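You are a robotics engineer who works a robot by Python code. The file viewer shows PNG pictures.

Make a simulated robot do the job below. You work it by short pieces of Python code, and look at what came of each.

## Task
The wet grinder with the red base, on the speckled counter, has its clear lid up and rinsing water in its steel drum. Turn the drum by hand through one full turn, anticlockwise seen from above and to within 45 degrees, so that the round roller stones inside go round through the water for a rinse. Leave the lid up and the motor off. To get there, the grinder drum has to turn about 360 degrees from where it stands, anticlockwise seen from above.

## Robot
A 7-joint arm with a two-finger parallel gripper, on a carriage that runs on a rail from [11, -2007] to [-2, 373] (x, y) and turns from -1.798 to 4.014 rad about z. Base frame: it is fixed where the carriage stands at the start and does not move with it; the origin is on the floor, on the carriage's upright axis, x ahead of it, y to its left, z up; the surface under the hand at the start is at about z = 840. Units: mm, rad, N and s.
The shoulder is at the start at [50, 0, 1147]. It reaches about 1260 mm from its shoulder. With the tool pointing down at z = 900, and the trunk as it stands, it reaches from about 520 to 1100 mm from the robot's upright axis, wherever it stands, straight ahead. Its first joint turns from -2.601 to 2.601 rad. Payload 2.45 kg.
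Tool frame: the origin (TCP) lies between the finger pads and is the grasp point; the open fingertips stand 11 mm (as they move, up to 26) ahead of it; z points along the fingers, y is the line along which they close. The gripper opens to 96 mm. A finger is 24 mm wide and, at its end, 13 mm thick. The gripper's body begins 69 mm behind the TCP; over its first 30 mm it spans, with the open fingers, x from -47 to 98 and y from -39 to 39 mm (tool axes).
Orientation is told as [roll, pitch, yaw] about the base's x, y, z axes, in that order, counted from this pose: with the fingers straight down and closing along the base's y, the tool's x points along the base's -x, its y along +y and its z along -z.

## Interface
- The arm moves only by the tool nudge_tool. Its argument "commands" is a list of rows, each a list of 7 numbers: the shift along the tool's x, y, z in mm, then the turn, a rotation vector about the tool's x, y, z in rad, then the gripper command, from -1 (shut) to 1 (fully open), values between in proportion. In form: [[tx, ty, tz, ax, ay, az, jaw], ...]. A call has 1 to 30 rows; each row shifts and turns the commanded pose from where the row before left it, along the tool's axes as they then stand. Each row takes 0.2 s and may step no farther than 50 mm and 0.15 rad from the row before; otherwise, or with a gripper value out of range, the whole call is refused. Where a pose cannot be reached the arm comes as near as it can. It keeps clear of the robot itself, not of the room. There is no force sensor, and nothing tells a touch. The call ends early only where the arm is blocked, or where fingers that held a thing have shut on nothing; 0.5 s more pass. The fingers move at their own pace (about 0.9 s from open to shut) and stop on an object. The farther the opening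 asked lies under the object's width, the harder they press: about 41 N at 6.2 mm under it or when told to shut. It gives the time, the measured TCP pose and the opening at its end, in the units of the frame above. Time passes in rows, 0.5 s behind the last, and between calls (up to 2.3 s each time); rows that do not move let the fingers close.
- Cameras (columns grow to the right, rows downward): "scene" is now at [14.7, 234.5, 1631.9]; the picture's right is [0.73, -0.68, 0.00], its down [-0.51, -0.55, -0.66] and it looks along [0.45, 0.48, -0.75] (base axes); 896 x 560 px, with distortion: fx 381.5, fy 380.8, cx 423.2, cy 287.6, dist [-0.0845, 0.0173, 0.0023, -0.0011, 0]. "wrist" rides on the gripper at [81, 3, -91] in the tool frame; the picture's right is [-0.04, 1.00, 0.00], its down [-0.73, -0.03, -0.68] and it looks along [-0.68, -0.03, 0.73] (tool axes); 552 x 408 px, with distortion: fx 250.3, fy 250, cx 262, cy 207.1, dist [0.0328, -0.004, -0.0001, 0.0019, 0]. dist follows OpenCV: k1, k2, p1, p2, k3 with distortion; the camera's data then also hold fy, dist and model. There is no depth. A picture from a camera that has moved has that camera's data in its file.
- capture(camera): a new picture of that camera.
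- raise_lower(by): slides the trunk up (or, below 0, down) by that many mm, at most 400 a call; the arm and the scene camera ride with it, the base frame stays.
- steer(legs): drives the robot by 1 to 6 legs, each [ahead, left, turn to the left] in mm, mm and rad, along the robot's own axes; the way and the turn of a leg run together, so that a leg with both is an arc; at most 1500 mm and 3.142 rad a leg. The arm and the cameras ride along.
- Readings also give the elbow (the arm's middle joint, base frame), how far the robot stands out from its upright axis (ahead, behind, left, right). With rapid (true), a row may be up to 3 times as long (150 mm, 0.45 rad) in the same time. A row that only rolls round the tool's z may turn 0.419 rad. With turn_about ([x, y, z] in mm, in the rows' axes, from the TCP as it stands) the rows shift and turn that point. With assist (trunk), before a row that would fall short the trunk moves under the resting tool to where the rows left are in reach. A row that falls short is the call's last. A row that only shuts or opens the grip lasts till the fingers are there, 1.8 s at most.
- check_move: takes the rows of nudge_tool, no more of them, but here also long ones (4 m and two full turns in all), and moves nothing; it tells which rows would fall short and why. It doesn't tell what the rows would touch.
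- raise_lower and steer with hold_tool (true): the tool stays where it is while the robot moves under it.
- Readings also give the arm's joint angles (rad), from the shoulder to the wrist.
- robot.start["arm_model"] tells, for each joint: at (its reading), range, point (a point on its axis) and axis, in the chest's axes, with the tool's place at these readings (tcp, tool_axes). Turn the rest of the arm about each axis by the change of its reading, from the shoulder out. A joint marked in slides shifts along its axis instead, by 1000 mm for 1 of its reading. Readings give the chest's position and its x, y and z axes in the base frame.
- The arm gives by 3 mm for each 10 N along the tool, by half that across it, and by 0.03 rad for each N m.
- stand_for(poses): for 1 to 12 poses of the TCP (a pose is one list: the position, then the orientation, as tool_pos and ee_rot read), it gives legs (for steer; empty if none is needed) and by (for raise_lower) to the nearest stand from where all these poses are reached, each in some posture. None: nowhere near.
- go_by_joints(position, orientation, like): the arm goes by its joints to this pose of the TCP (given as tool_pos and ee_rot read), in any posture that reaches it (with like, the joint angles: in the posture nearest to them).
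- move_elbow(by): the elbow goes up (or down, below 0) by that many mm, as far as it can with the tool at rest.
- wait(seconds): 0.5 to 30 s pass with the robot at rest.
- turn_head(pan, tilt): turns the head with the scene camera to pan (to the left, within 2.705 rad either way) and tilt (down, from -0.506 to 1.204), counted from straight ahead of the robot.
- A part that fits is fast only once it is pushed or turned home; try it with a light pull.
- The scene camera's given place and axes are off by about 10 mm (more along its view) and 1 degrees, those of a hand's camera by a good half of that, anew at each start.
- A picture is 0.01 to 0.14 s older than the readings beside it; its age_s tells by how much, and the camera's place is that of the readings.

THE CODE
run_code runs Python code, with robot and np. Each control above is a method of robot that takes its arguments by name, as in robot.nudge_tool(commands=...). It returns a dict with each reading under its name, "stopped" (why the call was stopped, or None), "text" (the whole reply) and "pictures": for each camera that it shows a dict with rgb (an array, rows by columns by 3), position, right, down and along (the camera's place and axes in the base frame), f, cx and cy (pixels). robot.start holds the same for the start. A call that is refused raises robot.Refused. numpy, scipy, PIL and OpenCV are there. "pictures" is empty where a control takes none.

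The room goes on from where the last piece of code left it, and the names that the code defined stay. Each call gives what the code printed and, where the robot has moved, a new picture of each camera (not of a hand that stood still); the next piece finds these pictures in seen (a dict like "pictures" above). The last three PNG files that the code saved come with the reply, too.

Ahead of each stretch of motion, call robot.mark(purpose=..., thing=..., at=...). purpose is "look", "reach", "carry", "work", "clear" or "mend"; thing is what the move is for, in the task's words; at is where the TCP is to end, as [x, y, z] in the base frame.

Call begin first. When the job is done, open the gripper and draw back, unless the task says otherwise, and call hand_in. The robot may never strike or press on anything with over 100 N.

Request:
begin()

```text
The code runs in /workdir/runs/start0.
time_s: 0.0
tool_pos: [783.4, -72.9, 1083.7]
ee_rot: [0.001, -0.002, 0.0]
grip_width: 96.1
joint angles: [0.099, 1.777, 0.147, 0.147, 0.0, -1.777, -0.099]
elbow: [684.5, -62.7, 1279.9]
trunk travel left (down, up): [-652.0, 58.0]
robot x, y, heading: [-1.0, 2.5, -0.005]
stands out: [829.0, 219.0, 583.0, 2218.0]
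chest position: [0.2, 0.3, 1146.8]
chest axes: [[1.0, 0.0, 0.0], [0.0, 1.0, 0.0], [0.0, 0.0, 1.0]]
head pan, tilt: [0.824, 0.855]
at 0 s; pictures: scene, wrist
```

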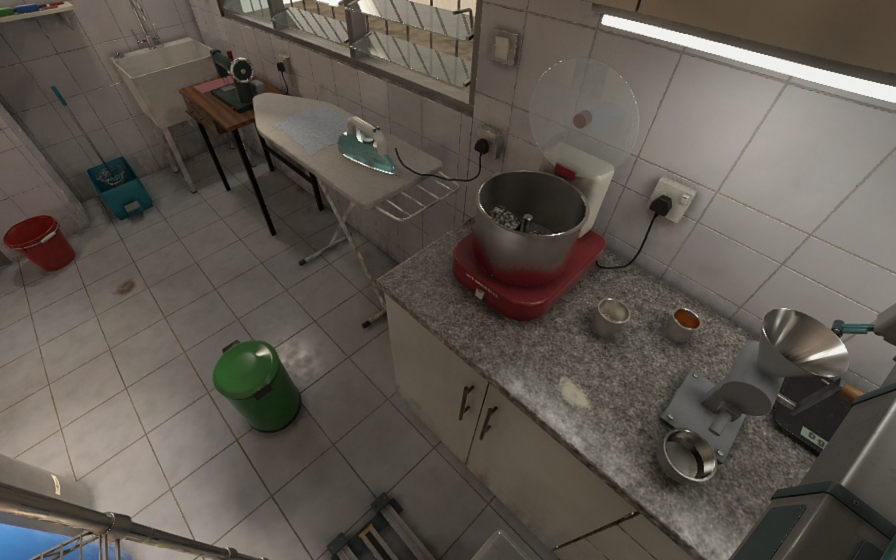

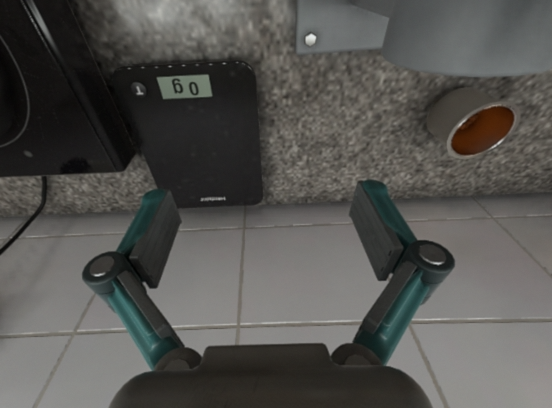

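```python
import cv2, json
from PIL import Image
s=robot.start
for k,v in s.items():
    if k!='pictures': print(k,v)
for c,p in s['pictures'].items():
    print(c,{k:v for k,v in p.items() if k!='rgb'})
im=s['pictures']['scene']['rgb']
Image.fromarray(im[40:340,420:680]).resize((1040,1200),Image.BICUBIC).save('a.png')
```

```text
stopped None
text time_s: 0.0
tool_pos: [783.4, -72.9, 1083.7]
ee_rot: [0.001, -0.002, 0.0]
grip_width: 96.1
joint angles: [0.099, 1.777, 0.147, 0.147, 0.0, -1.777, -0.099]
elbow: [684.5, -62.7, 1279.9]
trunk travel left (down, up): [-652.0, 58.0]
robot x, y, heading: [-1.0, 2.5, -0.005]
stands out: [829.0, 219.0, 583.0, 2218.0]
chest position: [0.2, 0.3, 1146.8]
chest axes: [[1.0, 0.0, 0.0], [0.0, 1.0, 0.0], [0.0, 0.0, 1.0]]
head pan, tilt: [0.824, 0.855]
time_s 0.0
tool_pos [783.4, -72.9, 1083.7]
ee_rot [0.001, -0.002, 0.0]
grip_width 96.1
joint angles [0.099, 1.777, 0.147, 0.147, 0.0, -1.777, -0.099]
elbow [684.5, -62.7, 1279.9]
trunk travel left (down, up) [-652.0, 58.0]
robot x, y, heading [-1.0, 2.5, -0.005]
stands out [829.0, 219.0, 583.0, 2218.0]
chest position [0.2, 0.3, 1146.8]
chest axes [[1.0, 0.0, 0.0], [0.0, 1.0, 0.0], [0.0, 0.0, 1.0]]
head pan, tilt [0.824, 0.855]
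arm_model {'at': [0.09913, 1.77727, 0.14573, 0.14573, 0.0, -1.77727, -0.09913], 'range': [[-2.56563, 2.56563], [0.66323, 2.40855], [0.0, 0.29671], [0.0, 0.29671], [-2.86234, 2.86234], [-2.00713, 2.00713], [-3.00197, 3.00197]], 'point': [[50.0, 0.0, -130.0], [50.0, 0.0, 0.0], [523.1, -47.1, 99.6], [684.6, -63.1, 133.6], [684.6, -63.1, 133.6], [782.0, -72.8, 154.1], [782.0, -72.8, 89.1]], 'axis': [[0.0, 0.0, -1.0], [-0.099, -0.9951, 0.0], [0.9739, -0.0969, 0.2051], [0.9739, -0.0969, 0.2051], [0.9739, -0.0969, 0.2051], [-0.099, -0.9951, 0.0001], [0.0, -0.0001, -1.0]], 'slides': [False, False, True, True, False, False, False], 'tcp': [782.0, -72.8, -62.5], 'tool_axes': [[-1.0, 0.0, 0.0], [0.0, 1.0, -0.0001], [0.0, -0.0001, -1.0]]}
scene {'position': array([  14.7,  234.5, 1631.9]), 'right': array([ 0.7338, -0.6794,  0.    ]), 'down': array([-0.5125, -0.5535, -0.6565]), 'along': array([ 0.446 ,  0.4817, -0.7543]), 'f': 381.5, 'cx': 423.2, 'cy': 287.6, 'fy': 380.8, 'dist': array([-0.0845,  0.0173,  0.0023, -0.0011,  0.    ]), 'model': 'radial', 'age_s': 0.069}
wrist {'position': array([ 701.3,  -69.1, 1173.3]), 'right': array([ 4.110e-02,  9.992e-01, -2.000e-04]), 'down': array([ 0.7332, -0.03  ,  0.6794]), 'along': array([ 0.6788, -0.0281, -0.7338]), 'f': 250.3, 'cx': 262.0, 'cy': 207.1, 'fy': 250.0, 'dist': array([ 0.0328, -0.004 , -0.0001,  0.0019,  0.    ]), 'model': 'radial', 'age_s': 0.069}
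at 0 s; pictures: a.png
```

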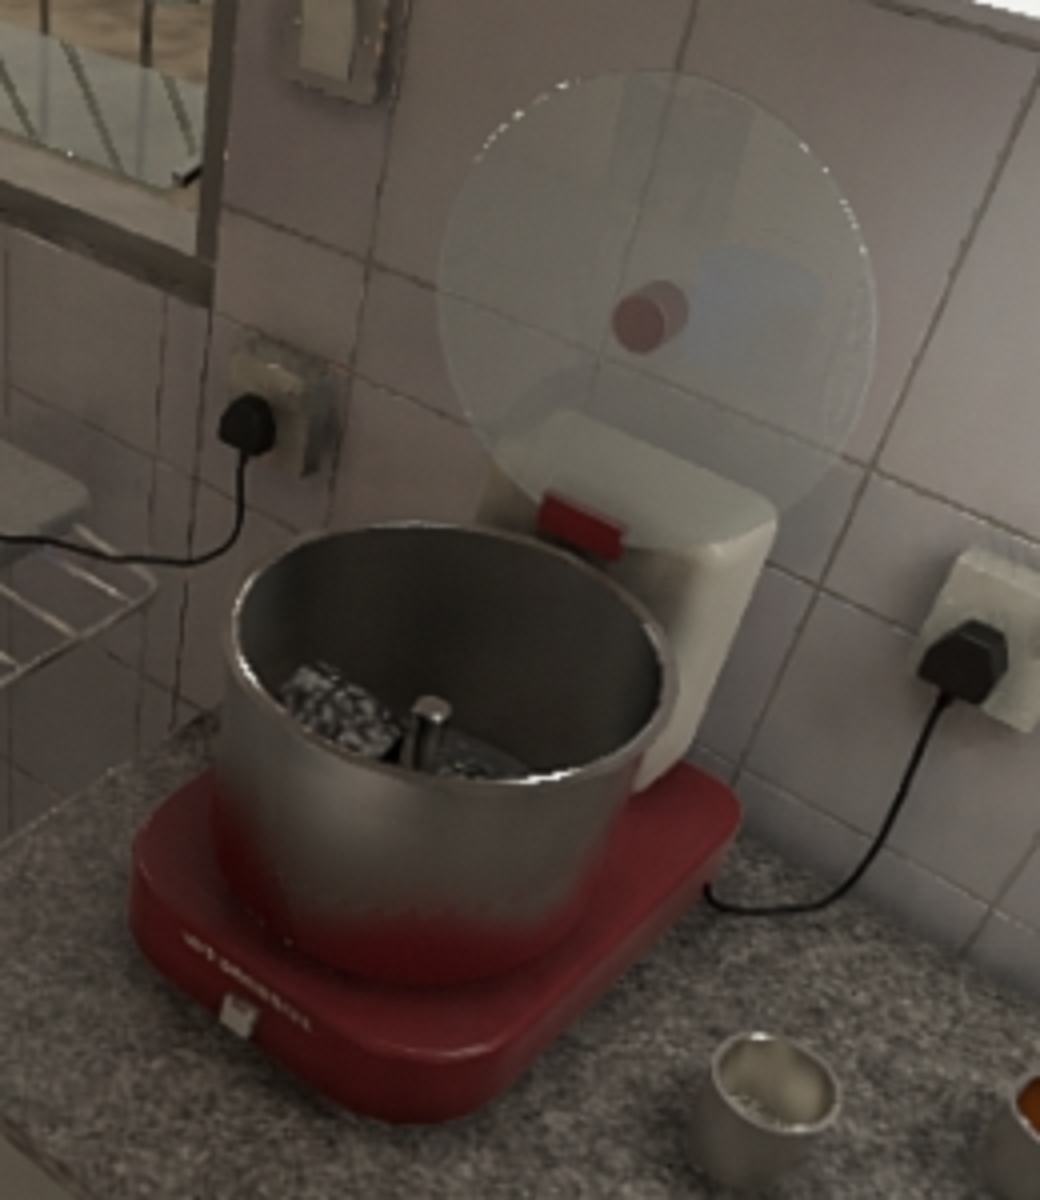

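```python
def K(p): return np.array([[p['f'],0,p['cx']],[0,p['fy'],p['cy']],[0,0,1.]])
def Rm(p): return np.array([p['right'],p['down'],p['along']],float)
def ray(p,u,v):
    x=cv2.undistortPointsIter(np.array([[[u,v]]],float),K(p),np.array(p['dist'],float),None,None,(3,100,1e-9))[0,0]
    d=Rm(p).T@np.array([x[0],x[1],1.]); return d/np.linalg.norm(d)
def atz(p,u,v,z):
    d=ray(p,u,v); o=np.array(p['position']); return o+d*(z-o[2])/d[2]
def proj(p,P):
    P=np.atleast_2d(np.array(P,float)); Q=(P-p['position'])@Rm(p).T
    return cv2.projectPoints(Q,np.zeros(3),np.zeros(3),K(p),np.array(p['dist'],float))[0][:,0]
def circ(P):
    P=np.array(P)[:,:2]; A=np.c_[2*P,np.ones(len(P))]; b=(P**2).sum(1)
    x=np.linalg.lstsq(A,b,rcond=None)[0]; r=np.sqrt(x[2]+x[0]**2+x[1]**2)
    return x[:2],r,np.std(np.linalg.norm(P-x[:2],axis=1))
np.set_printoptions(precision=3,suppress=True,linewidth=160)
S0=s['pictures']['scene']
def cr(x,y): return 420+(x+.5)/4-.5,40+(y+.5)/4-.5
rim=[(233,620),(260,570),(330,532),(420,523),(520,540),(600,578),(655,630),(672,690),(640,745),(560,777),(480,782),(400,770),(310,735),(250,675)]
for z in (1000,1040,1080,1120):
    print(z,circ([atz(S0,*cr(*q),z) for q in rim]))
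for q in [(130,920),(200,1000),(330,1095),(420,1122),(500,1090),(700,885)]:
    print(q,atz(S0,*cr(*q),840))
for q in [(378,281),(480,370),(640,508),(470,222),(640,268),(740,325)]:
    print(q,atz(S0,*q,840))
```

```text
1000 (array([834.118, 670.433]), np.float64(151.94539838553393), np.float64(0.9582223554920217))
1040 (array([782.248, 642.838]), np.float64(142.32707913340474), np.float64(0.8975657734067911))
1080 (array([730.378, 615.243]), np.float64(132.70875988127767), np.float64(0.8369091913215236))
1120 (array([678.508, 587.648]), np.float64(123.09044062914144), np.float64(0.776252609236311))
(130, 920) [590.536 734.092 840.   ]
(200, 1000) [571.422 648.291 840.   ]
(330, 1095) [573.499 534.83  840.   ]
(420, 1122) [599.37  480.959 840.   ]
(500, 1090) [659.345 460.603 840.   ]
(700, 885) [932.148 470.042 840.   ]
(378, 281) [406.862 844.119 840.   ]
(480, 370) [407.112 463.752 840.   ]
(640, 508) [409.013  54.45  840.   ]
(470, 222) [787.661 844.928 840.   ]
(640, 268) [1009.491  359.762  840.   ]
(740, 325) [1017.948   66.748  840.   ]
at 0 s; pictures: none, as the robot has not moved
```

```python
robot.mark(purpose="look",thing="way to the wet grinder",at=s['tool_pos'])
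r=robot.turn_head(pan=0.25,tilt=0.55)
print(r['text'])
S1=r['pictures']['scene']
print({k:v for k,v in S1.items() if k!='rgb'})
Image.fromarray(S1['rgb']).resize((1792,1120),Image.BICUBIC).save('a.png')
```

```text
time_s: 1.4
tool_pos: [783.4, -72.9, 1083.7]
ee_rot: [0.001, -0.002, 0.0]
grip_width: 96.1
joint angles: [0.099, 1.777, 0.147, 0.147, 0.0, -1.777, -0.099]
elbow: [684.5, -62.7, 1279.9]
trunk travel left (down, up): [-652.0, 58.0]
robot x, y, heading: [-1.0, 2.5, -0.005]
stands out: [829.0, 219.0, 583.0, 2218.0]
chest position: [0.2, 0.3, 1146.8]
chest axes: [[1.0, 0.0, 0.0], [0.0, 1.0, 0.0], [0.0, 0.0, 1.0]]
head pan, tilt: [0.248, 0.548]
Traceback (most recent call last):
  File "code3", line 4, in <module>
    S1=r['pictures']['scene']
       ~~~~~~~~~~~~~^^^^^^^^^
KeyError: 'scene'
at 1 s; pictures: scene, wrist
```

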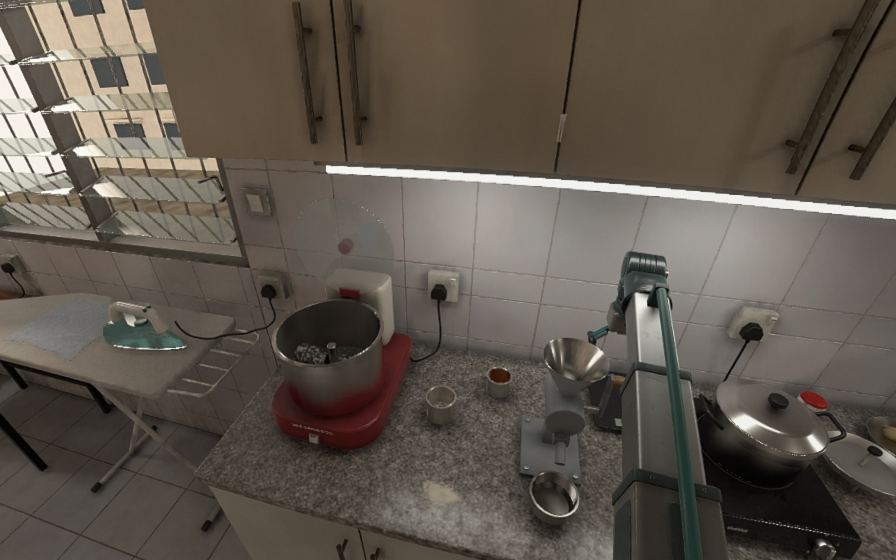

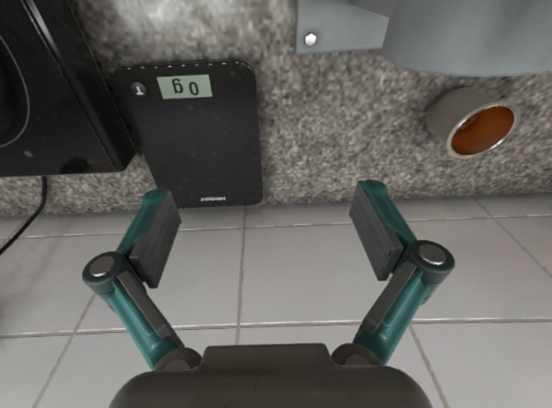

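```python
S1=seen['scene']
print({k:v for k,v in S1.items() if k!='rgb'})
def atx(p,u,v,x):
    d=ray(p,u,v); o=np.array(p['position']); return o+d*(x-o[0])/d[0]
for x in (650,700,750):
    print('cupb',x,[atx(S1,*q,x) for q in [(187,157),(346,163),(556,172),(797,195)]])
print('hopper base',[atz(S1,*q,845) for q in [(522,418),(520,474),(580,482)]])
for z in (1050,1080,1110,1140):
    print(z,circ([atz(S1,*q,z) for q in [(544,355),(555,340),(575,338),(598,347),(609,366),(598,379),(578,381),(555,372)]]),circ([atz(S0,*q,z) for q in [(762,322),(775,309),(800,312),(830,330),(848,357),(836,375),(810,373),(775,350)]]))
print('wall',[atz(S1,*q,840) for q in [(450,349),(530,361)]])
Image.fromarray(S1['rgb'][180:540,240:700]).resize((1380,1080),Image.BICUBIC).save('a.png')
```

```text
{'position': array([  54.6,  195.3, 1661.3]), 'right': array([ 0.246, -0.969,  0.   ]), 'down': array([-0.506, -0.128, -0.853]), 'along': array([ 0.827,  0.21 , -0.522]), 'f': 381.5, 'cx': 423.2, 'cy': 287.6, 'fy': 380.8, 'dist': array([-0.085,  0.017,  0.002, -0.001,  0.   ]), 'model': 'radial', 'age_s': 0.083}
cupb 650 [array([ 650.   ,  812.881, 1510.348]), array([ 650.   ,  479.834, 1510.996]), array([ 650.   ,  142.659, 1518.514]), array([ 650.   , -188.673, 1518.627])]
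cupb 700 [array([ 700.   ,  864.744, 1497.671]), array([ 700.   ,  503.729, 1498.374]), array([ 700.   ,  138.238, 1506.523]), array([ 700.   , -220.917, 1506.646])]
cupb 750 [array([ 750.   ,  916.607, 1484.994]), array([ 750.   ,  527.623, 1485.751]), array([ 750.   ,  133.817, 1494.532]), array([ 750.   , -253.162, 1494.665])]
hopper base [array([769.506, 106.037, 845.   ]), array([603.46 , 103.731, 845.   ]), array([613.487, -31.926, 845.   ])]
1050 (array([801.255,   7.72 ]), np.float64(77.42063492551229), np.float64(2.0157403215002403)) (array([812.315,   5.161]), np.float64(78.320610680236), np.float64(1.0110191734109442))
1080 (array([764.612,  16.926]), np.float64(73.6211599578209), np.float64(1.91681637311585)) (array([771.194,  16.984]), np.float64(74.28277201310003), np.float64(0.9588958271208233))
1110 (array([727.969,  26.131]), np.float64(69.82168499009235), np.float64(1.8178924247364603)) (array([730.072,  28.808]), np.float64(70.24493334596673), np.float64(0.9067724808397681))
1140 (array([691.327,  35.337]), np.float64(66.02221002237025), np.float64(1.7189684763564543)) (array([688.951,  40.632]), np.float64(66.20709467883152), np.float64(0.8546491345573323))
wall [array([1004.289,  345.999,  840.   ]), array([1008.205,   88.994,  840.   ])]
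at 1 s; pictures: a.png
```

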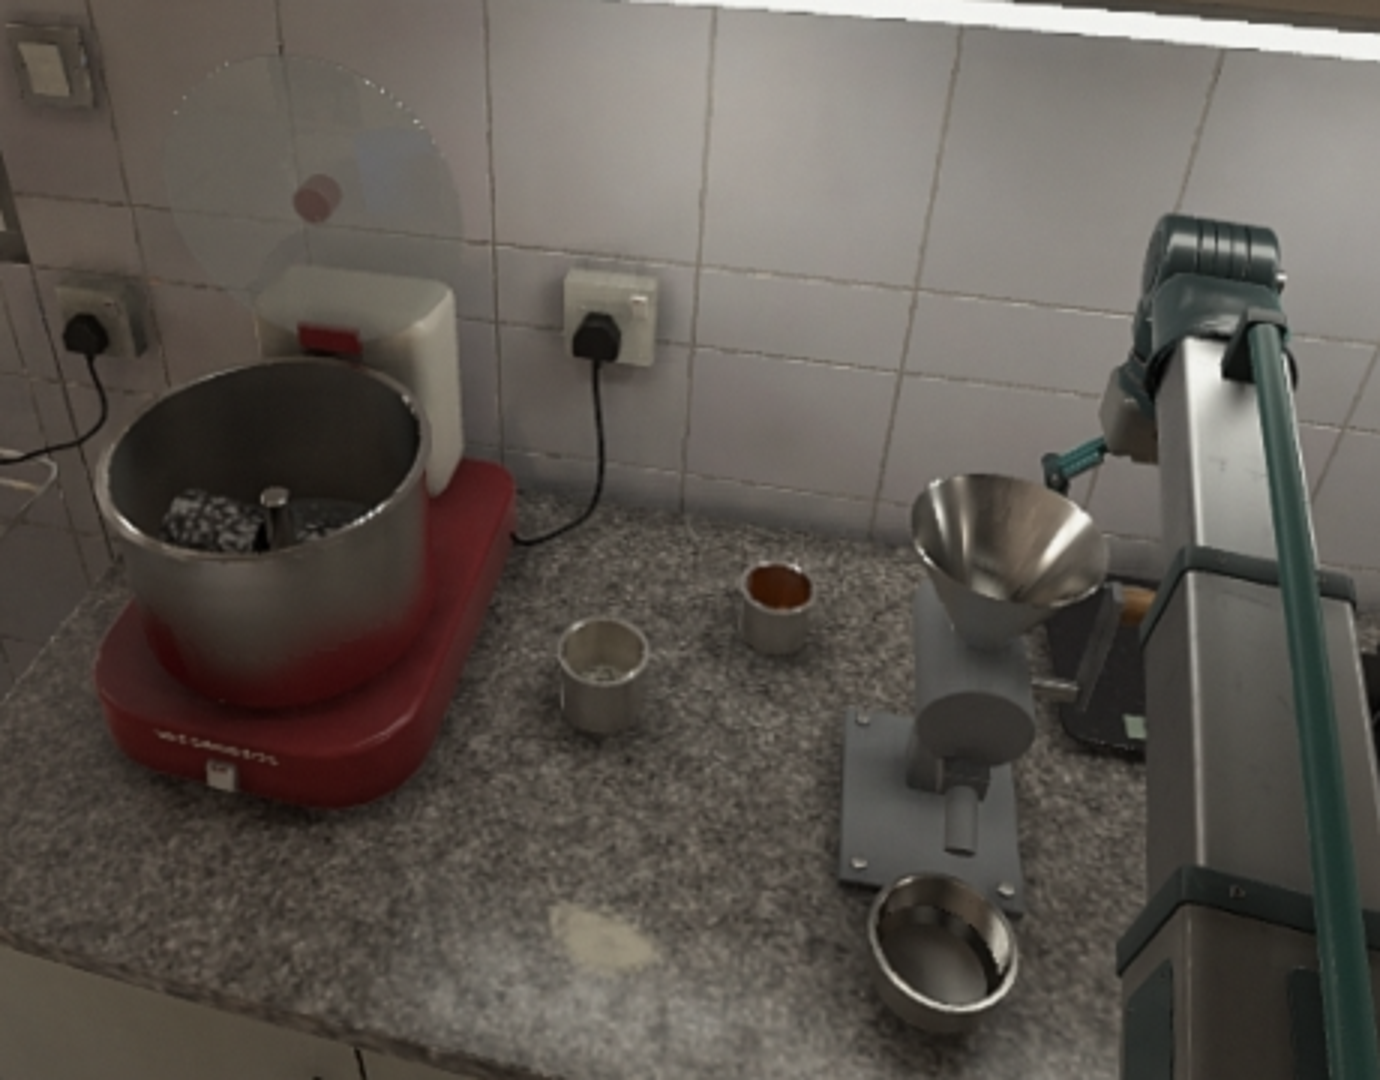

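```python
W0=seen['wrist']
print('plate corner wrist',atz(W0,297,53,848),atz(W0,380,49,848))
print('plate S0',[atz(S0,*q,848) for q in [(692,371),(663,416),(724,458)]])
print('plate S1',[atz(S1,*q,848) for q in [(522,416),(520,473),(580,483)]])
def tri(obs):
    A=np.zeros((3,3));b=np.zeros(3)
    for p,u,v in obs:
        d=ray(p,u,v);M=np.eye(3)-np.outer(d,d);A+=M;b+=M@p['position']
    X=np.linalg.solve(A,b)
    return X,[proj(p,X)[0]-(u,v) for p,u,v in obs]
print('orange cup',tri([(S0,686,318),(S1,499,375),(W0,483,130)]))
for z in (1140,1150,1160,1170,1180):
    print(z,circ([atz(S1,*q,z) for q in [(544,355),(555,340),(575,338),(598,347),(609,366),(598,379),(578,381),(555,372)]]),circ([atz(S0,*q,z) for q in [(762,322),(775,309),(800,312),(830,330),(848,357),(836,375),(810,373),(775,350)]]))
print('wrist joint',proj(S1,[783,-73,1301]),'top',atx(S1,645,253,805))
print('strip',[atx(S1,640,190,x) for x in (750,800,850,900,1000)])
print('strip end',tri([(S0,603,20),(S1,327,169)]))
Image.fromarray(S0['rgb'][280:500,640:896]).resize((1280,1100),Image.BICUBIC).save('a.png')
```

```text
plate corner wrist [768.902 -32.979 848.   ] [769.85  57.98 848.  ]
plate S0 [array([770.107, 107.82 , 848.   ]), array([610.403, 108.578, 848.   ]), array([618.117, -25.983, 848.   ])]
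plate S1 [array([773.644, 106.629, 848.   ]), array([604.011, 104.191, 848.   ]), array([608.886, -30.908, 848.   ])]
orange cup (array([853.179, 182.762, 899.99 ]), [array([1.047, 2.246]), array([-0.91 ,  1.351]), array([3.189, 6.111])])
1140 (array([691.327,  35.337]), np.float64(66.02221002237025), np.float64(1.7189684763564543)) (array([688.951,  40.632]), np.float64(66.20709467883152), np.float64(0.8546491345573323))
1150 (array([679.112,  38.405]), np.float64(64.75571836646401), np.float64(1.6859938268963695)) (array([675.244,  44.573]), np.float64(64.861148456457), np.float64(0.8372746857963986))
1160 (array([666.898,  41.474]), np.float64(63.48922671055625), np.float64(1.653019177436285)) (array([661.537,  48.514]), np.float64(63.51520223407515), np.float64(0.8199002370354207))
1170 (array([654.684,  44.543]), np.float64(62.22273505465086), np.float64(1.62004452797618)) (array([647.83 ,  52.455]), np.float64(62.16925601169359), np.float64(0.8025257882744505))
1180 (array([642.47 ,  47.611]), np.float64(60.956243398746295), np.float64(1.5870698785160866)) (array([634.123,  56.396]), np.float64(60.82330978931797), np.float64(0.7851513395134327))
wrist joint [[644.629 274.613]] top [ 805.     -68.567 1337.645]
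strip [array([ 750.   ,  -10.111, 1476.387]), array([ 800.   ,  -24.88 , 1463.092]), array([ 850.   ,  -39.649, 1449.796]), array([ 900.   ,  -54.419, 1436.501]), array([1000.   ,  -83.957, 1409.91 ])]
strip end (array([ 784.692,  589.968, 1463.394]), [array([0.264, 0.721]), array([-0.419, -0.489])])
at 1 s; pictures: a.png
```

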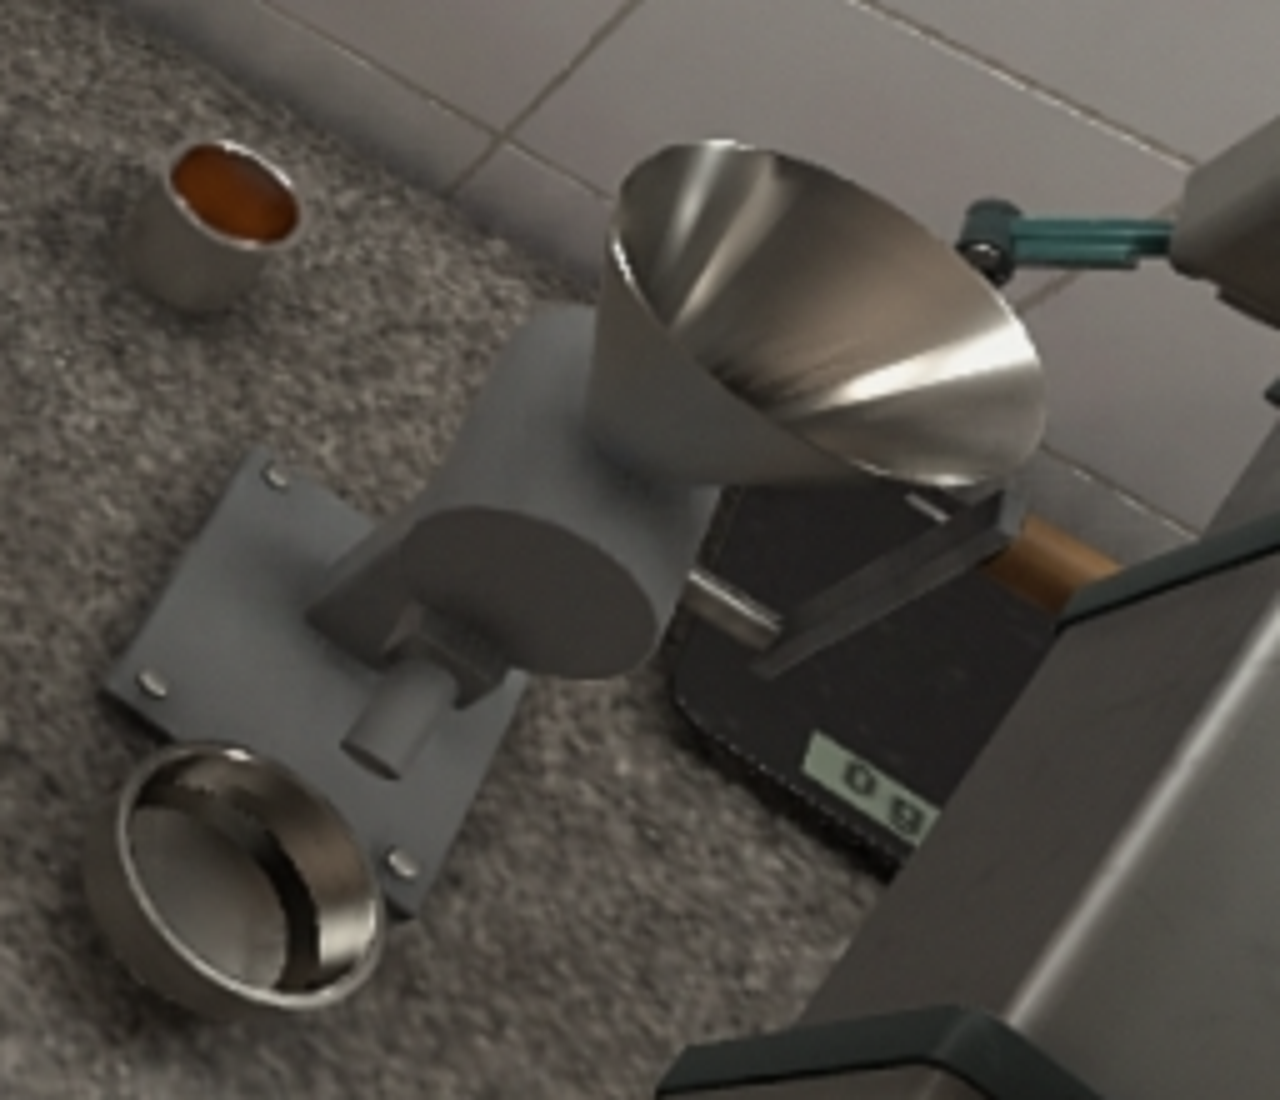

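```python
from scipy.spatial.transform import Rotation as Rot
R0=np.diag([-1.,1,-1])
def RR(e): return Rot.from_euler('xyz',e).as_matrix()@R0
def rows_for(p0,e0,way):
    p=np.array(p0,float);R=RR(e0);rows=[]
    for q,e,j in way:
        Rn=RR(e);q=np.array(q,float)
        rows.append([float(x) for x in np.r_[R.T@(q-p),Rot.from_matrix(R.T@Rn).as_rotvec(),j]]);p,R=q,Rn
    return rows
def bez(P,t):
    P=[np.array(x,float) for x in P]
    while len(P)>1: P=[a*(1-t)+b*t for a,b in zip(P[:-1],P[1:])]
    return P[0]
def ss(t): return t*t*(3-2*t)
p0=r['tool_pos'];e0=r['ee_rot']
n=10
way=[(bez([p0,[783,-75,1185],[760,-75,1192],[620,-70,1195]],ss((i+1)/n)),[0,0,0],1) for i in range(n)]
print(np.array([w[0] for w in way]))
rows=rows_for(p0,e0,way)
print(robot.check_move(commands=rows)['text'])
robot.mark(purpose="reach",thing="grinder drum",at=[620,-70,1195])
r=robot.nudge_tool(commands=rows);print(r['text'])
```

```text
[[ 783.311  -73.071 1091.989]
 [ 782.436  -73.484 1112.347]
 [ 779.026  -73.938 1137.053]
 [ 770.46   -74.211 1159.559]
 [ 754.05   -74.112 1176.213]
 [ 728.467  -73.548 1186.407]
 [ 695.295  -72.569 1191.586]
 [ 659.99   -71.401 1193.833]
 [ 631.487  -70.408 1194.737]
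 [ 620.     -70.    1195.   ]]
every row is in reach
time_s: 3.8
tool_pos: [617.9, -69.1, 1194.4]
ee_rot: [0.001, -0.004, 0.0]
grip_width: 96.1
joint angles: [0.122, 2.004, 0.086, 0.086, 0.0, -2.002, -0.12]
elbow: [527.8, -58.8, 1366.9]
joints allow a turn about the tool's z of: [3.142, -2.793]
trunk travel left (down, up): [-652.0, 58.0]
robot x, y, heading: [-1.0, 2.5, -0.005]
stands out: [666.0, 218.0, 583.0, 2218.0]
chest position: [0.1, 0.3, 1146.8]
chest axes: [[1.0, 0.0, 0.0001], [0.0, 1.0, 0.0], [-0.0001, 0.0, 1.0]]
head pan, tilt: [0.248, 0.548]
at 4 s; pictures: scene, wrist
```

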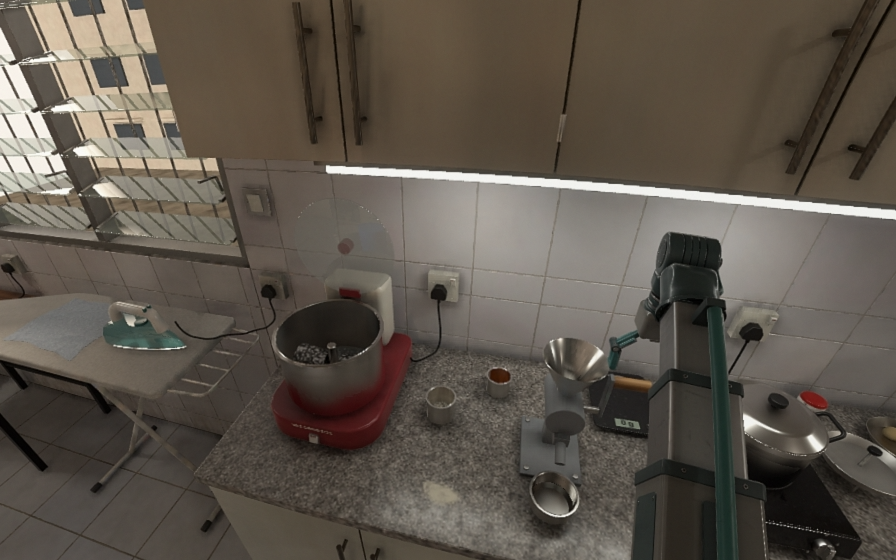

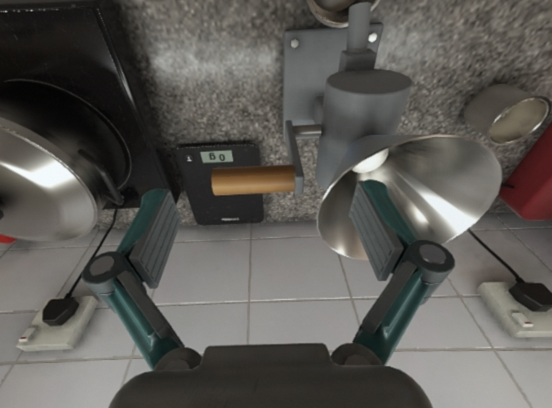

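```python
W1=seen['wrist']
for z in (1120,1140,1160):
    print(z,circ([atz(W1,*q,z) for q in [(317,220),(330,185),(370,155),(420,138),(470,137),(498,158),(495,195),(465,230),(345,257)]]))
c,_,_=circ([atz(W1,*q,1140) for q in [(317,220),(330,185),(370,155),(420,138),(470,137),(498,158),(495,195),(465,230),(345,257)]])
if np.linalg.norm(c-[690,37])<20:
    robot.mark(purpose="reach",thing="grinder drum",at=[618,290,1195])
    r=robot.steer(legs=[[0,360,0]]);print(r['text'])
```

```text
1120 (array([702.707,  52.119]), np.float64(74.61858550578704), np.float64(1.0402123527372686))
1140 (array([682.731,  37.791]), np.float64(65.55192870070974), np.float64(0.9138196002782074))
1160 (array([662.754,  23.463]), np.float64(56.48527189565018), np.float64(0.7874268478190264))
time_s: 5.9
tool_pos: [618.6, 294.1, 1195.6]
ee_rot: [-0.004, 0.0, 0.001]
grip_width: 96.1
joint angles: [0.12, 2.004, 0.086, 0.086, -0.002, -2.004, -0.12]
elbow: [527.2, 305.1, 1368.7]
trunk travel left (down, up): [-652.0, 58.0]
robot x, y, heading: [-1.4, 360.6, 0.006]
stands out: [666.0, 218.0, 322.0, 2579.0]
chest position: [-2.0, 362.8, 1146.0]
chest axes: [[1.0, 0.0, -0.0002], [0.0, 1.0, -0.0011], [0.0002, 0.0011, 1.0]]
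head pan, tilt: [0.25, 0.548]
at 6 s; pictures: scene, wrist
```

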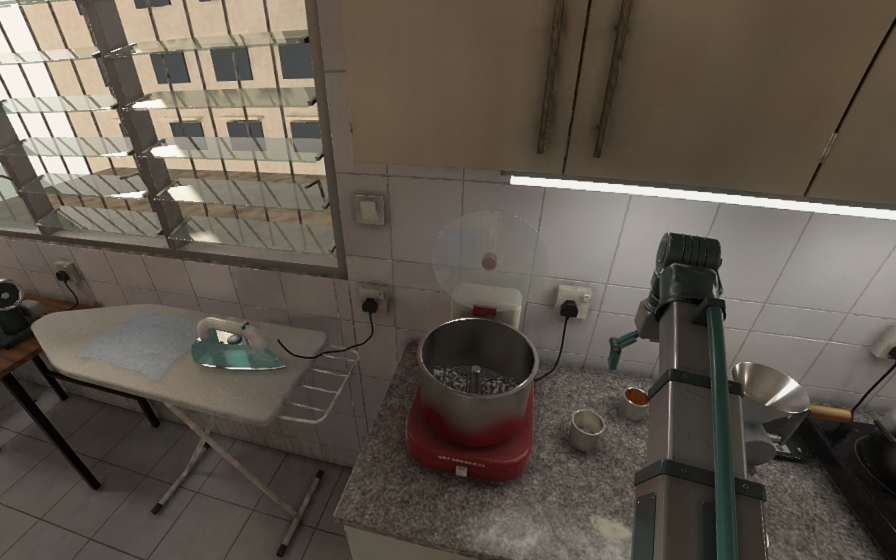

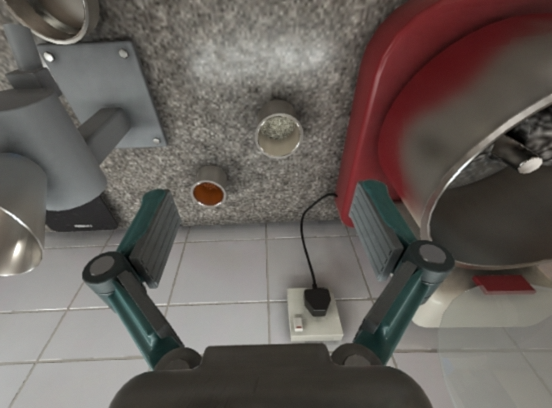

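```python
S2=seen['scene'];W2=seen['wrist']
Image.fromarray(S2['rgb'][200:500,380:600]).resize((880,1200),Image.BICUBIC).save('a.png')
Image.fromarray(W2['rgb'][50:408,352:552]).resize((800,1432),Image.BICUBIC).save('b.png')
print('post',tri([(S0,*cr(432,708)),(S1,331,344.5),(S2,476,368),(W2,530,165)]))
print('knob',tri([(S0,*cr(638,322)),(S1,344,247),(S2,489,264)]))
print('strip end',tri([(S0,603,20),(S1,327,169),(S2,511,180)]))
print('cupb',tri([(S1,346,163),(S2,563,173)]),tri([(S1,187,157),(S2,354,162)]))
print('handle',tri([(S1,314,143),(S2,541,153)]))
```

```text
post (array([ 718.558,  603.271, 1035.313]), [array([2.115, 1.793]), array([0.599, 0.692]), array([-1.668,  1.512]), array([7.943, 4.76 ])])
knob (array([ 838.903,  601.915, 1253.332]), [array([1.7  , 0.535]), array([-1.463,  0.348]), array([-0.144, -0.401])])
strip end (array([ 749.62 ,  572.205, 1472.471]), [array([1.346, 0.015]), array([-0.935, -0.304]), array([-0.235,  0.544])])
cupb (array([ 676.049,  491.981, 1507.753]), [array([-0.028, -1.888]), array([-0.268,  2.127])]) (array([ 677.474,  841.12 , 1504.497]), [array([-0.044, -0.541]), array([-0.025,  0.636])])
handle (array([ 643.398,  531.093, 1544.34 ]), [array([-0.028, -0.606]), array([-0.087,  0.705])])
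at 6 s; pictures: a.png, b.png
```

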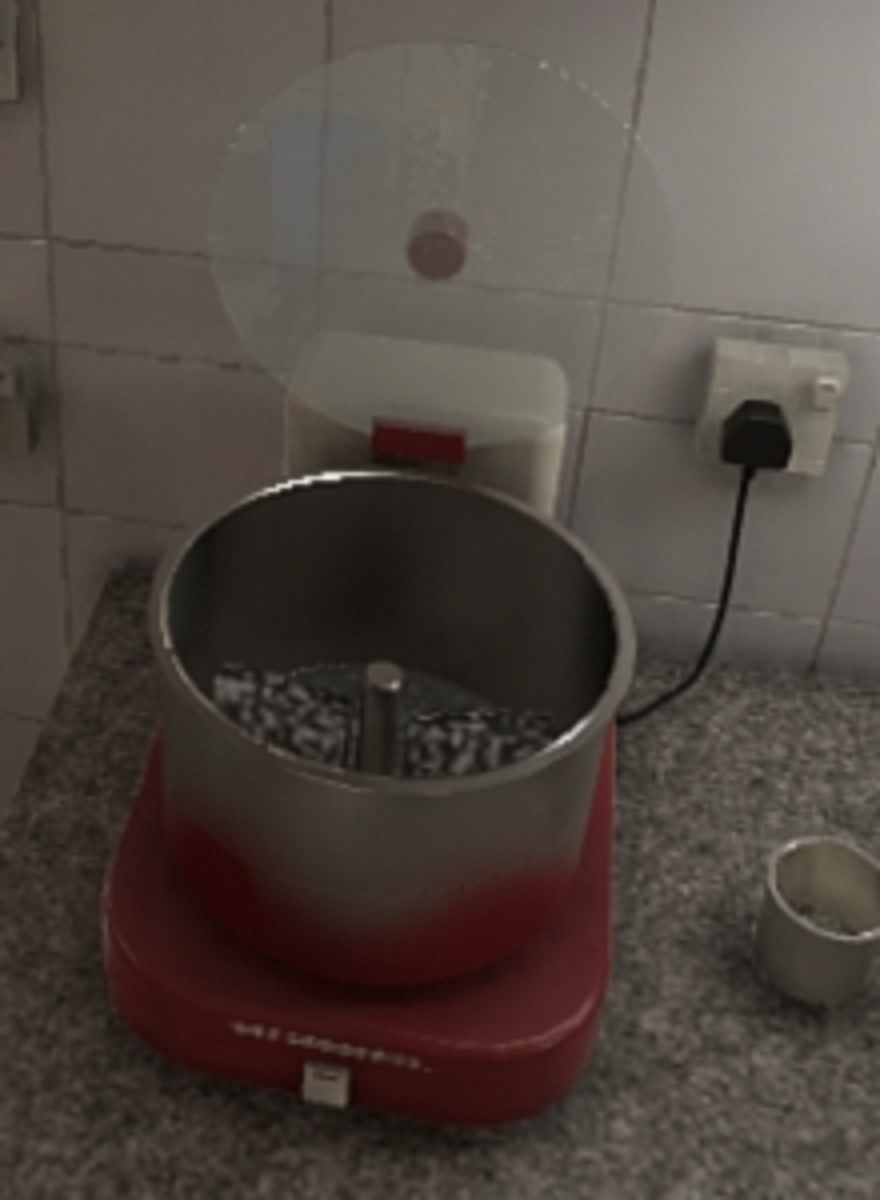

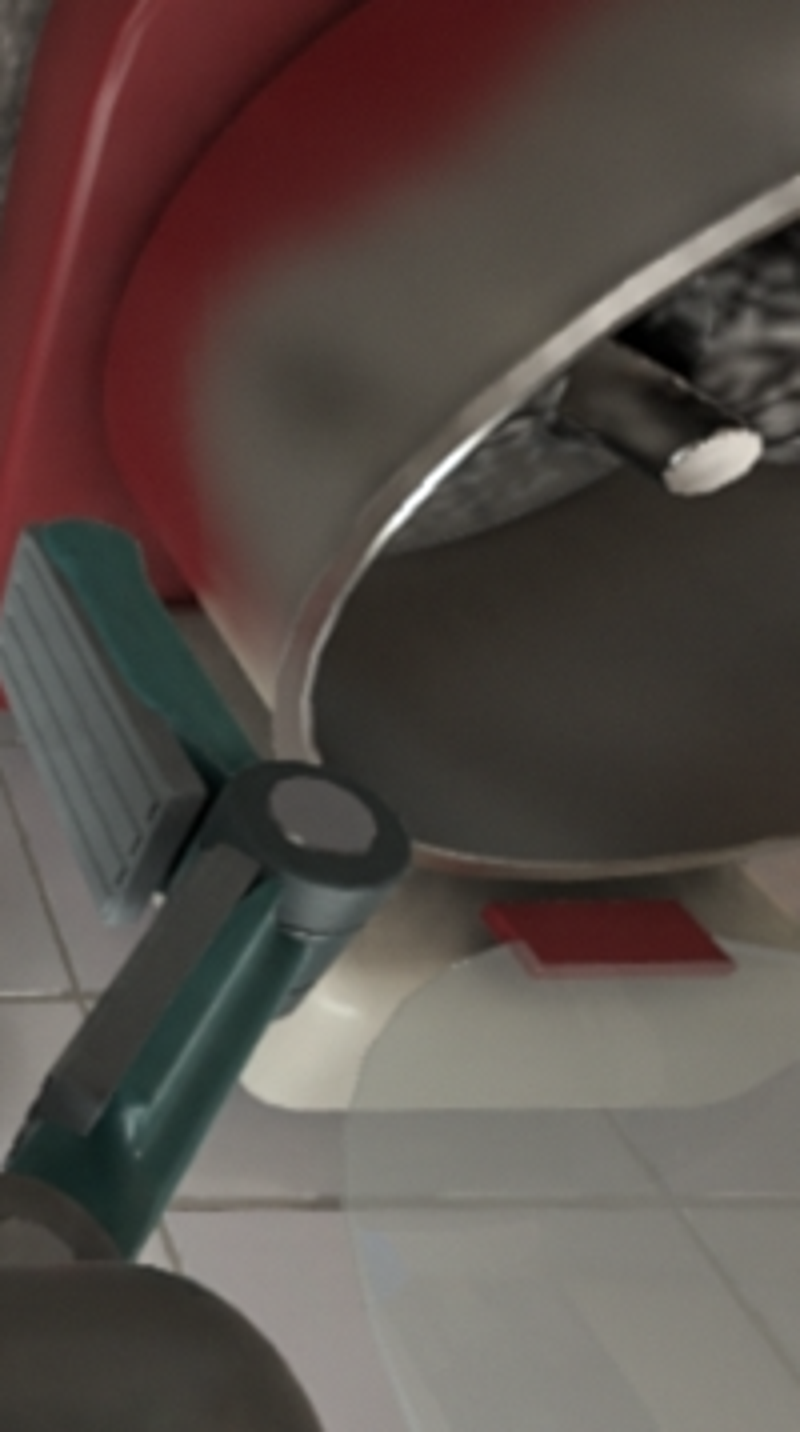

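```python
p0=r['tool_pos'];e0=r['ee_rot']
n=11
T=[660,575,1190]
way=[(bez([p0,[625,440,1192],T],ss((i+1)/n)),[0,0,-0.05*ss((i+1)/n)],1) for i in range(n)]
rows=rows_for(p0,e0,way)
c=robot.check_move(commands=rows)['text'];print(c)
if 'every row' in c:
    robot.mark(purpose="reach",thing="grinder drum rim",at=T)
    r=robot.nudge_tool(commands=rows);print(r['text'])
    W3=robot.capture(camera='wrist')['pictures']['wrist'];r3=r
    Image.fromarray(W3['rgb']).resize((1656,1224),Image.BICUBIC).save('a.png')
```

```text
every row is in reach
time_s: 8.5
tool_pos: [658.9, 572.0, 1189.4]
ee_rot: [-0.004, -0.001, -0.054]
grip_width: 96.1
joint angles: [-0.333, 1.953, 0.119, 0.119, -0.003, -1.953, 0.386]
elbow: [570.3, 544.2, 1368.9]
joints allow a turn about the tool's z of: [2.618, -3.316]
trunk travel left (down, up): [-652.0, 58.0]
robot x, y, heading: [-1.4, 360.1, 0.006]
stands out: [708.0, 219.0, 320.0, 2578.0]
chest position: [-0.8, 360.8, 1145.6]
chest axes: [[1.0, 0.0, 0.0], [0.0, 1.0, 0.0], [0.0, 0.0, 1.0]]
head pan, tilt: [0.248, 0.548]
at 9 s; pictures: scene, wrist, a.png
```

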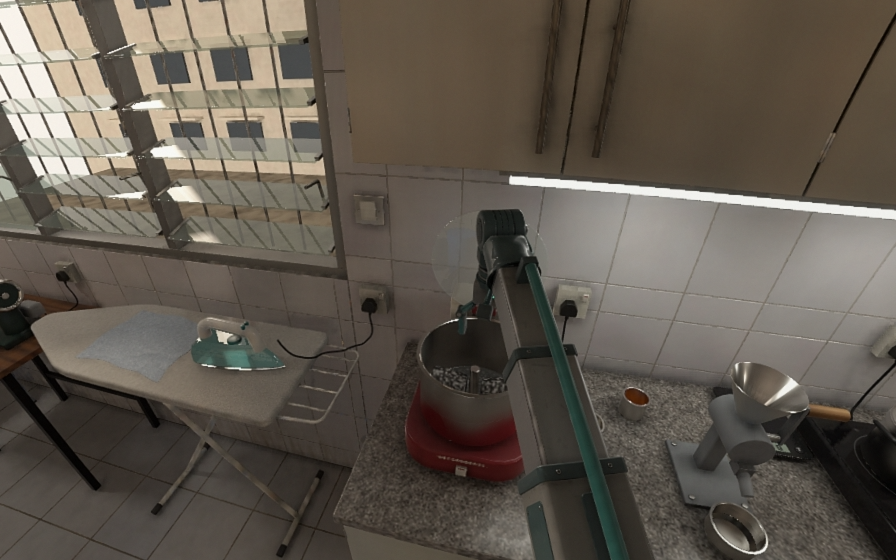

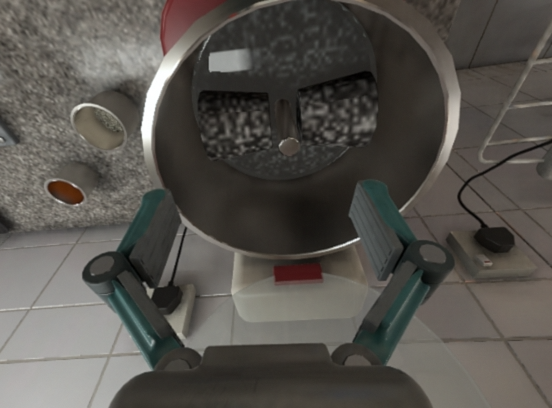

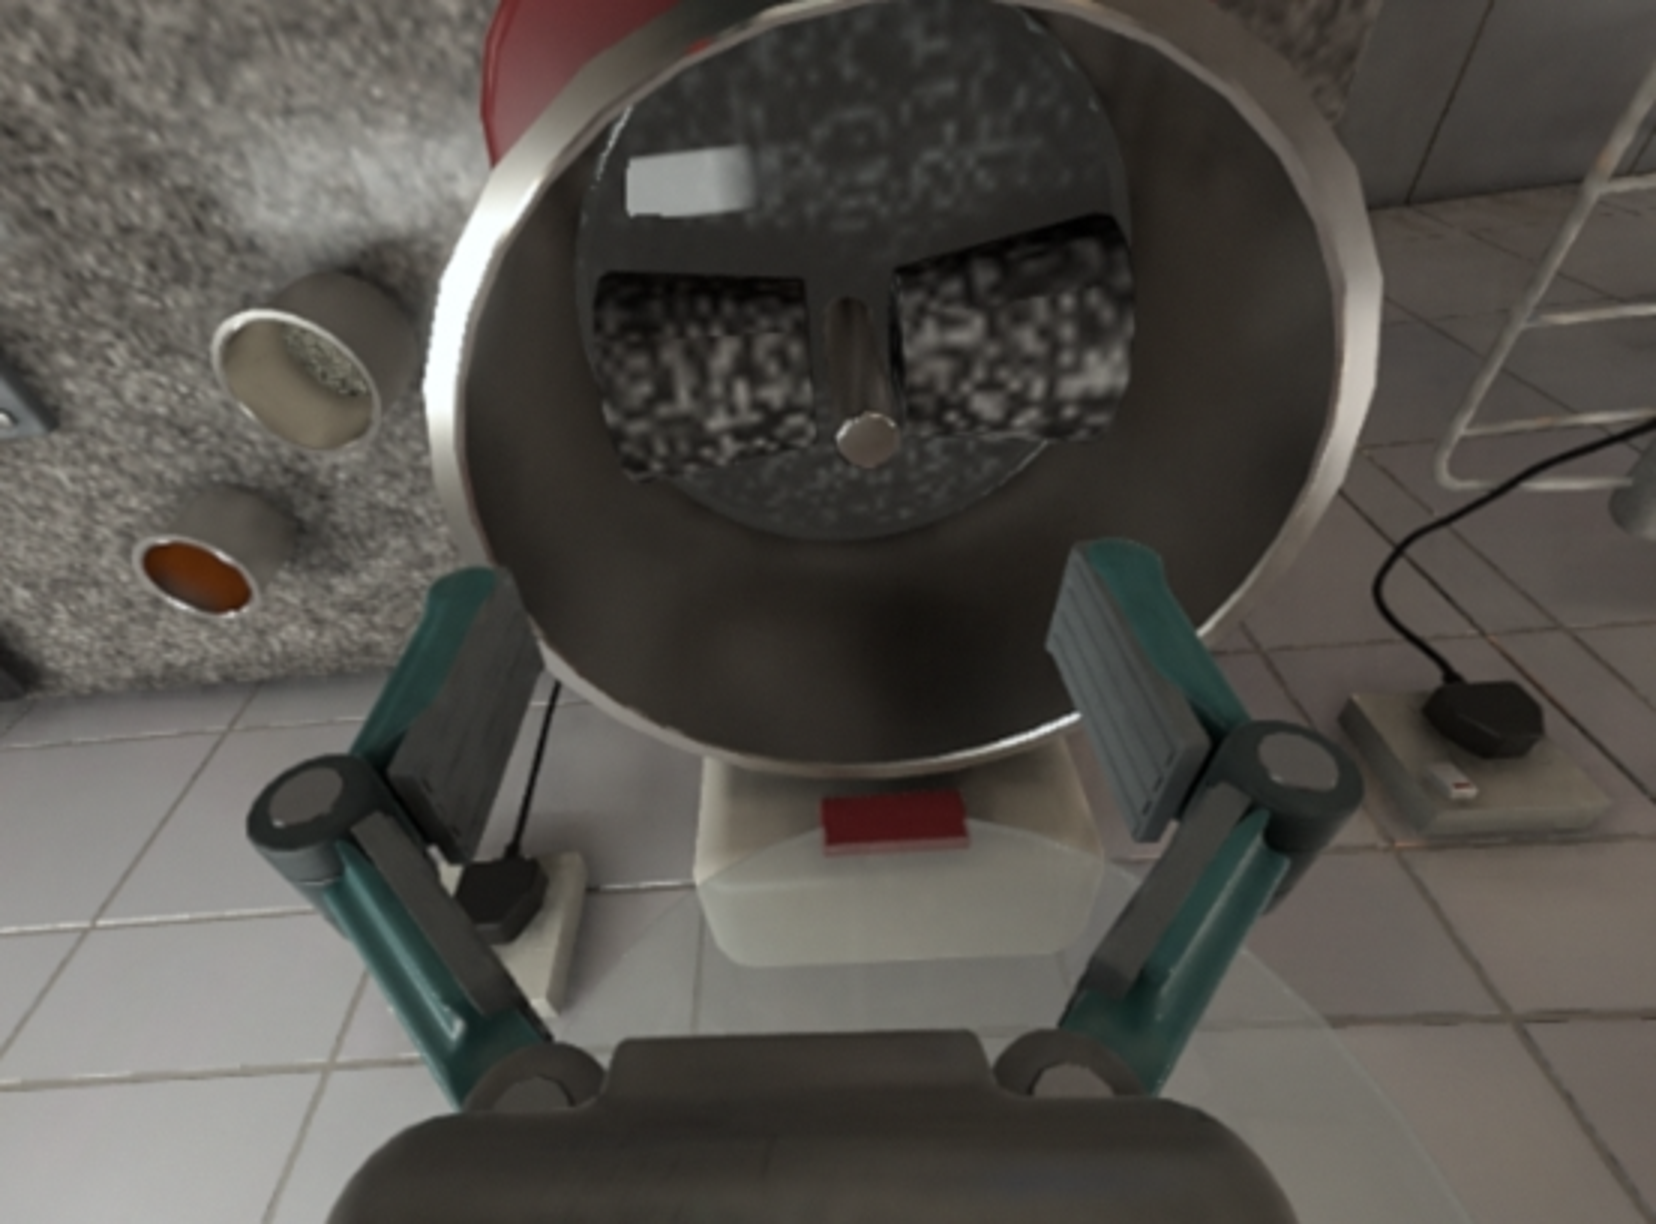

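```python
from scipy.optimize import least_squares
def c3(x,y): return (x+.5)/3-.5,(y+.5)/3-.5
def cW2(x,y): return 352+(x+.5)/4-.5,50+(y+.5)/4-.5
def cS2(x,y): return 380+(x+.5)/4-.5,200+(y+.5)/4-.5
def cS1(x,y): return 240+(x+.5)/3-.5,180+(y+.5)/3-.5
inn3=[c3(*q) for q in [(465,400),(475,310),(520,220),(600,130),(700,62),(800,22),(1050,12),(1140,45),(1230,115),(1300,215),(1335,310),(1335,400),(1300,490),(1250,575),(1060,722),(960,752),(850,763),(750,755),(650,722),(580,675),(480,520)]]
out3=[c3(*q) for q in [(425,400),(440,285),(492,175),(580,70),(1290,85),(1355,175),(1383,285),(1376,385),(1340,490),(1280,570),(445,520),(850,779)]]
for z in (1080,1090,1100): print(z,circ([atz(W3,*q,z) for q in inn3]),circ([atz(W3,*q,z-4) for q in out3]))
print(tri([(W2,*cW2(713,461)),(W3,*c3(868,440))]))
print(tri([(W2,*cW2(483,903)),(W3,*c3(822,797))]),tri([(W2,*cW2(678,901)),(W3,*c3(960,791))]))
Image.fromarray(W2['rgb']).resize((1656,1224),Image.BICUBIC).save('a.png')
Image.fromarray(W1['rgb']).resize((1656,1224),Image.BICUBIC).save('b.png')
Image.fromarray(W0['rgb']).resize((1656,1224),Image.BICUBIC).save('c.png')
```

```text
1080 (array([723.696, 594.48 ]), np.float64(129.4606123289344), np.float64(1.0332247312954828)) (array([726.42 , 595.319]), np.float64(142.29859554187973), np.float64(0.8833809804622251))
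1090 (array([716.422, 593.711]), np.float64(122.98434357811394), np.float64(0.9815376511906493)) (array([719.155, 594.524]), np.float64(135.31975319063525), np.float64(0.8400567538579228))
1100 (array([709.149, 592.941]), np.float64(116.50807482729134), np.float64(0.9298505710858037)) (array([711.891, 593.728]), np.float64(128.34091083938833), np.float64(0.7967325272536259))
(array([ 716.929,  595.462, 1031.889]), [array([-0.707,  2.283]), array([ 0.145, -2.459])])
(array([ 853.579,  568.111, 1091.747]), [array([0.365, 1.968]), array([ 0.009, -2.009])]) (array([ 850.639,  626.327, 1093.643]), [array([0.53 , 2.333]), array([-0.101, -2.387])])
at 9 s; pictures: a.png, b.png, c.png
```

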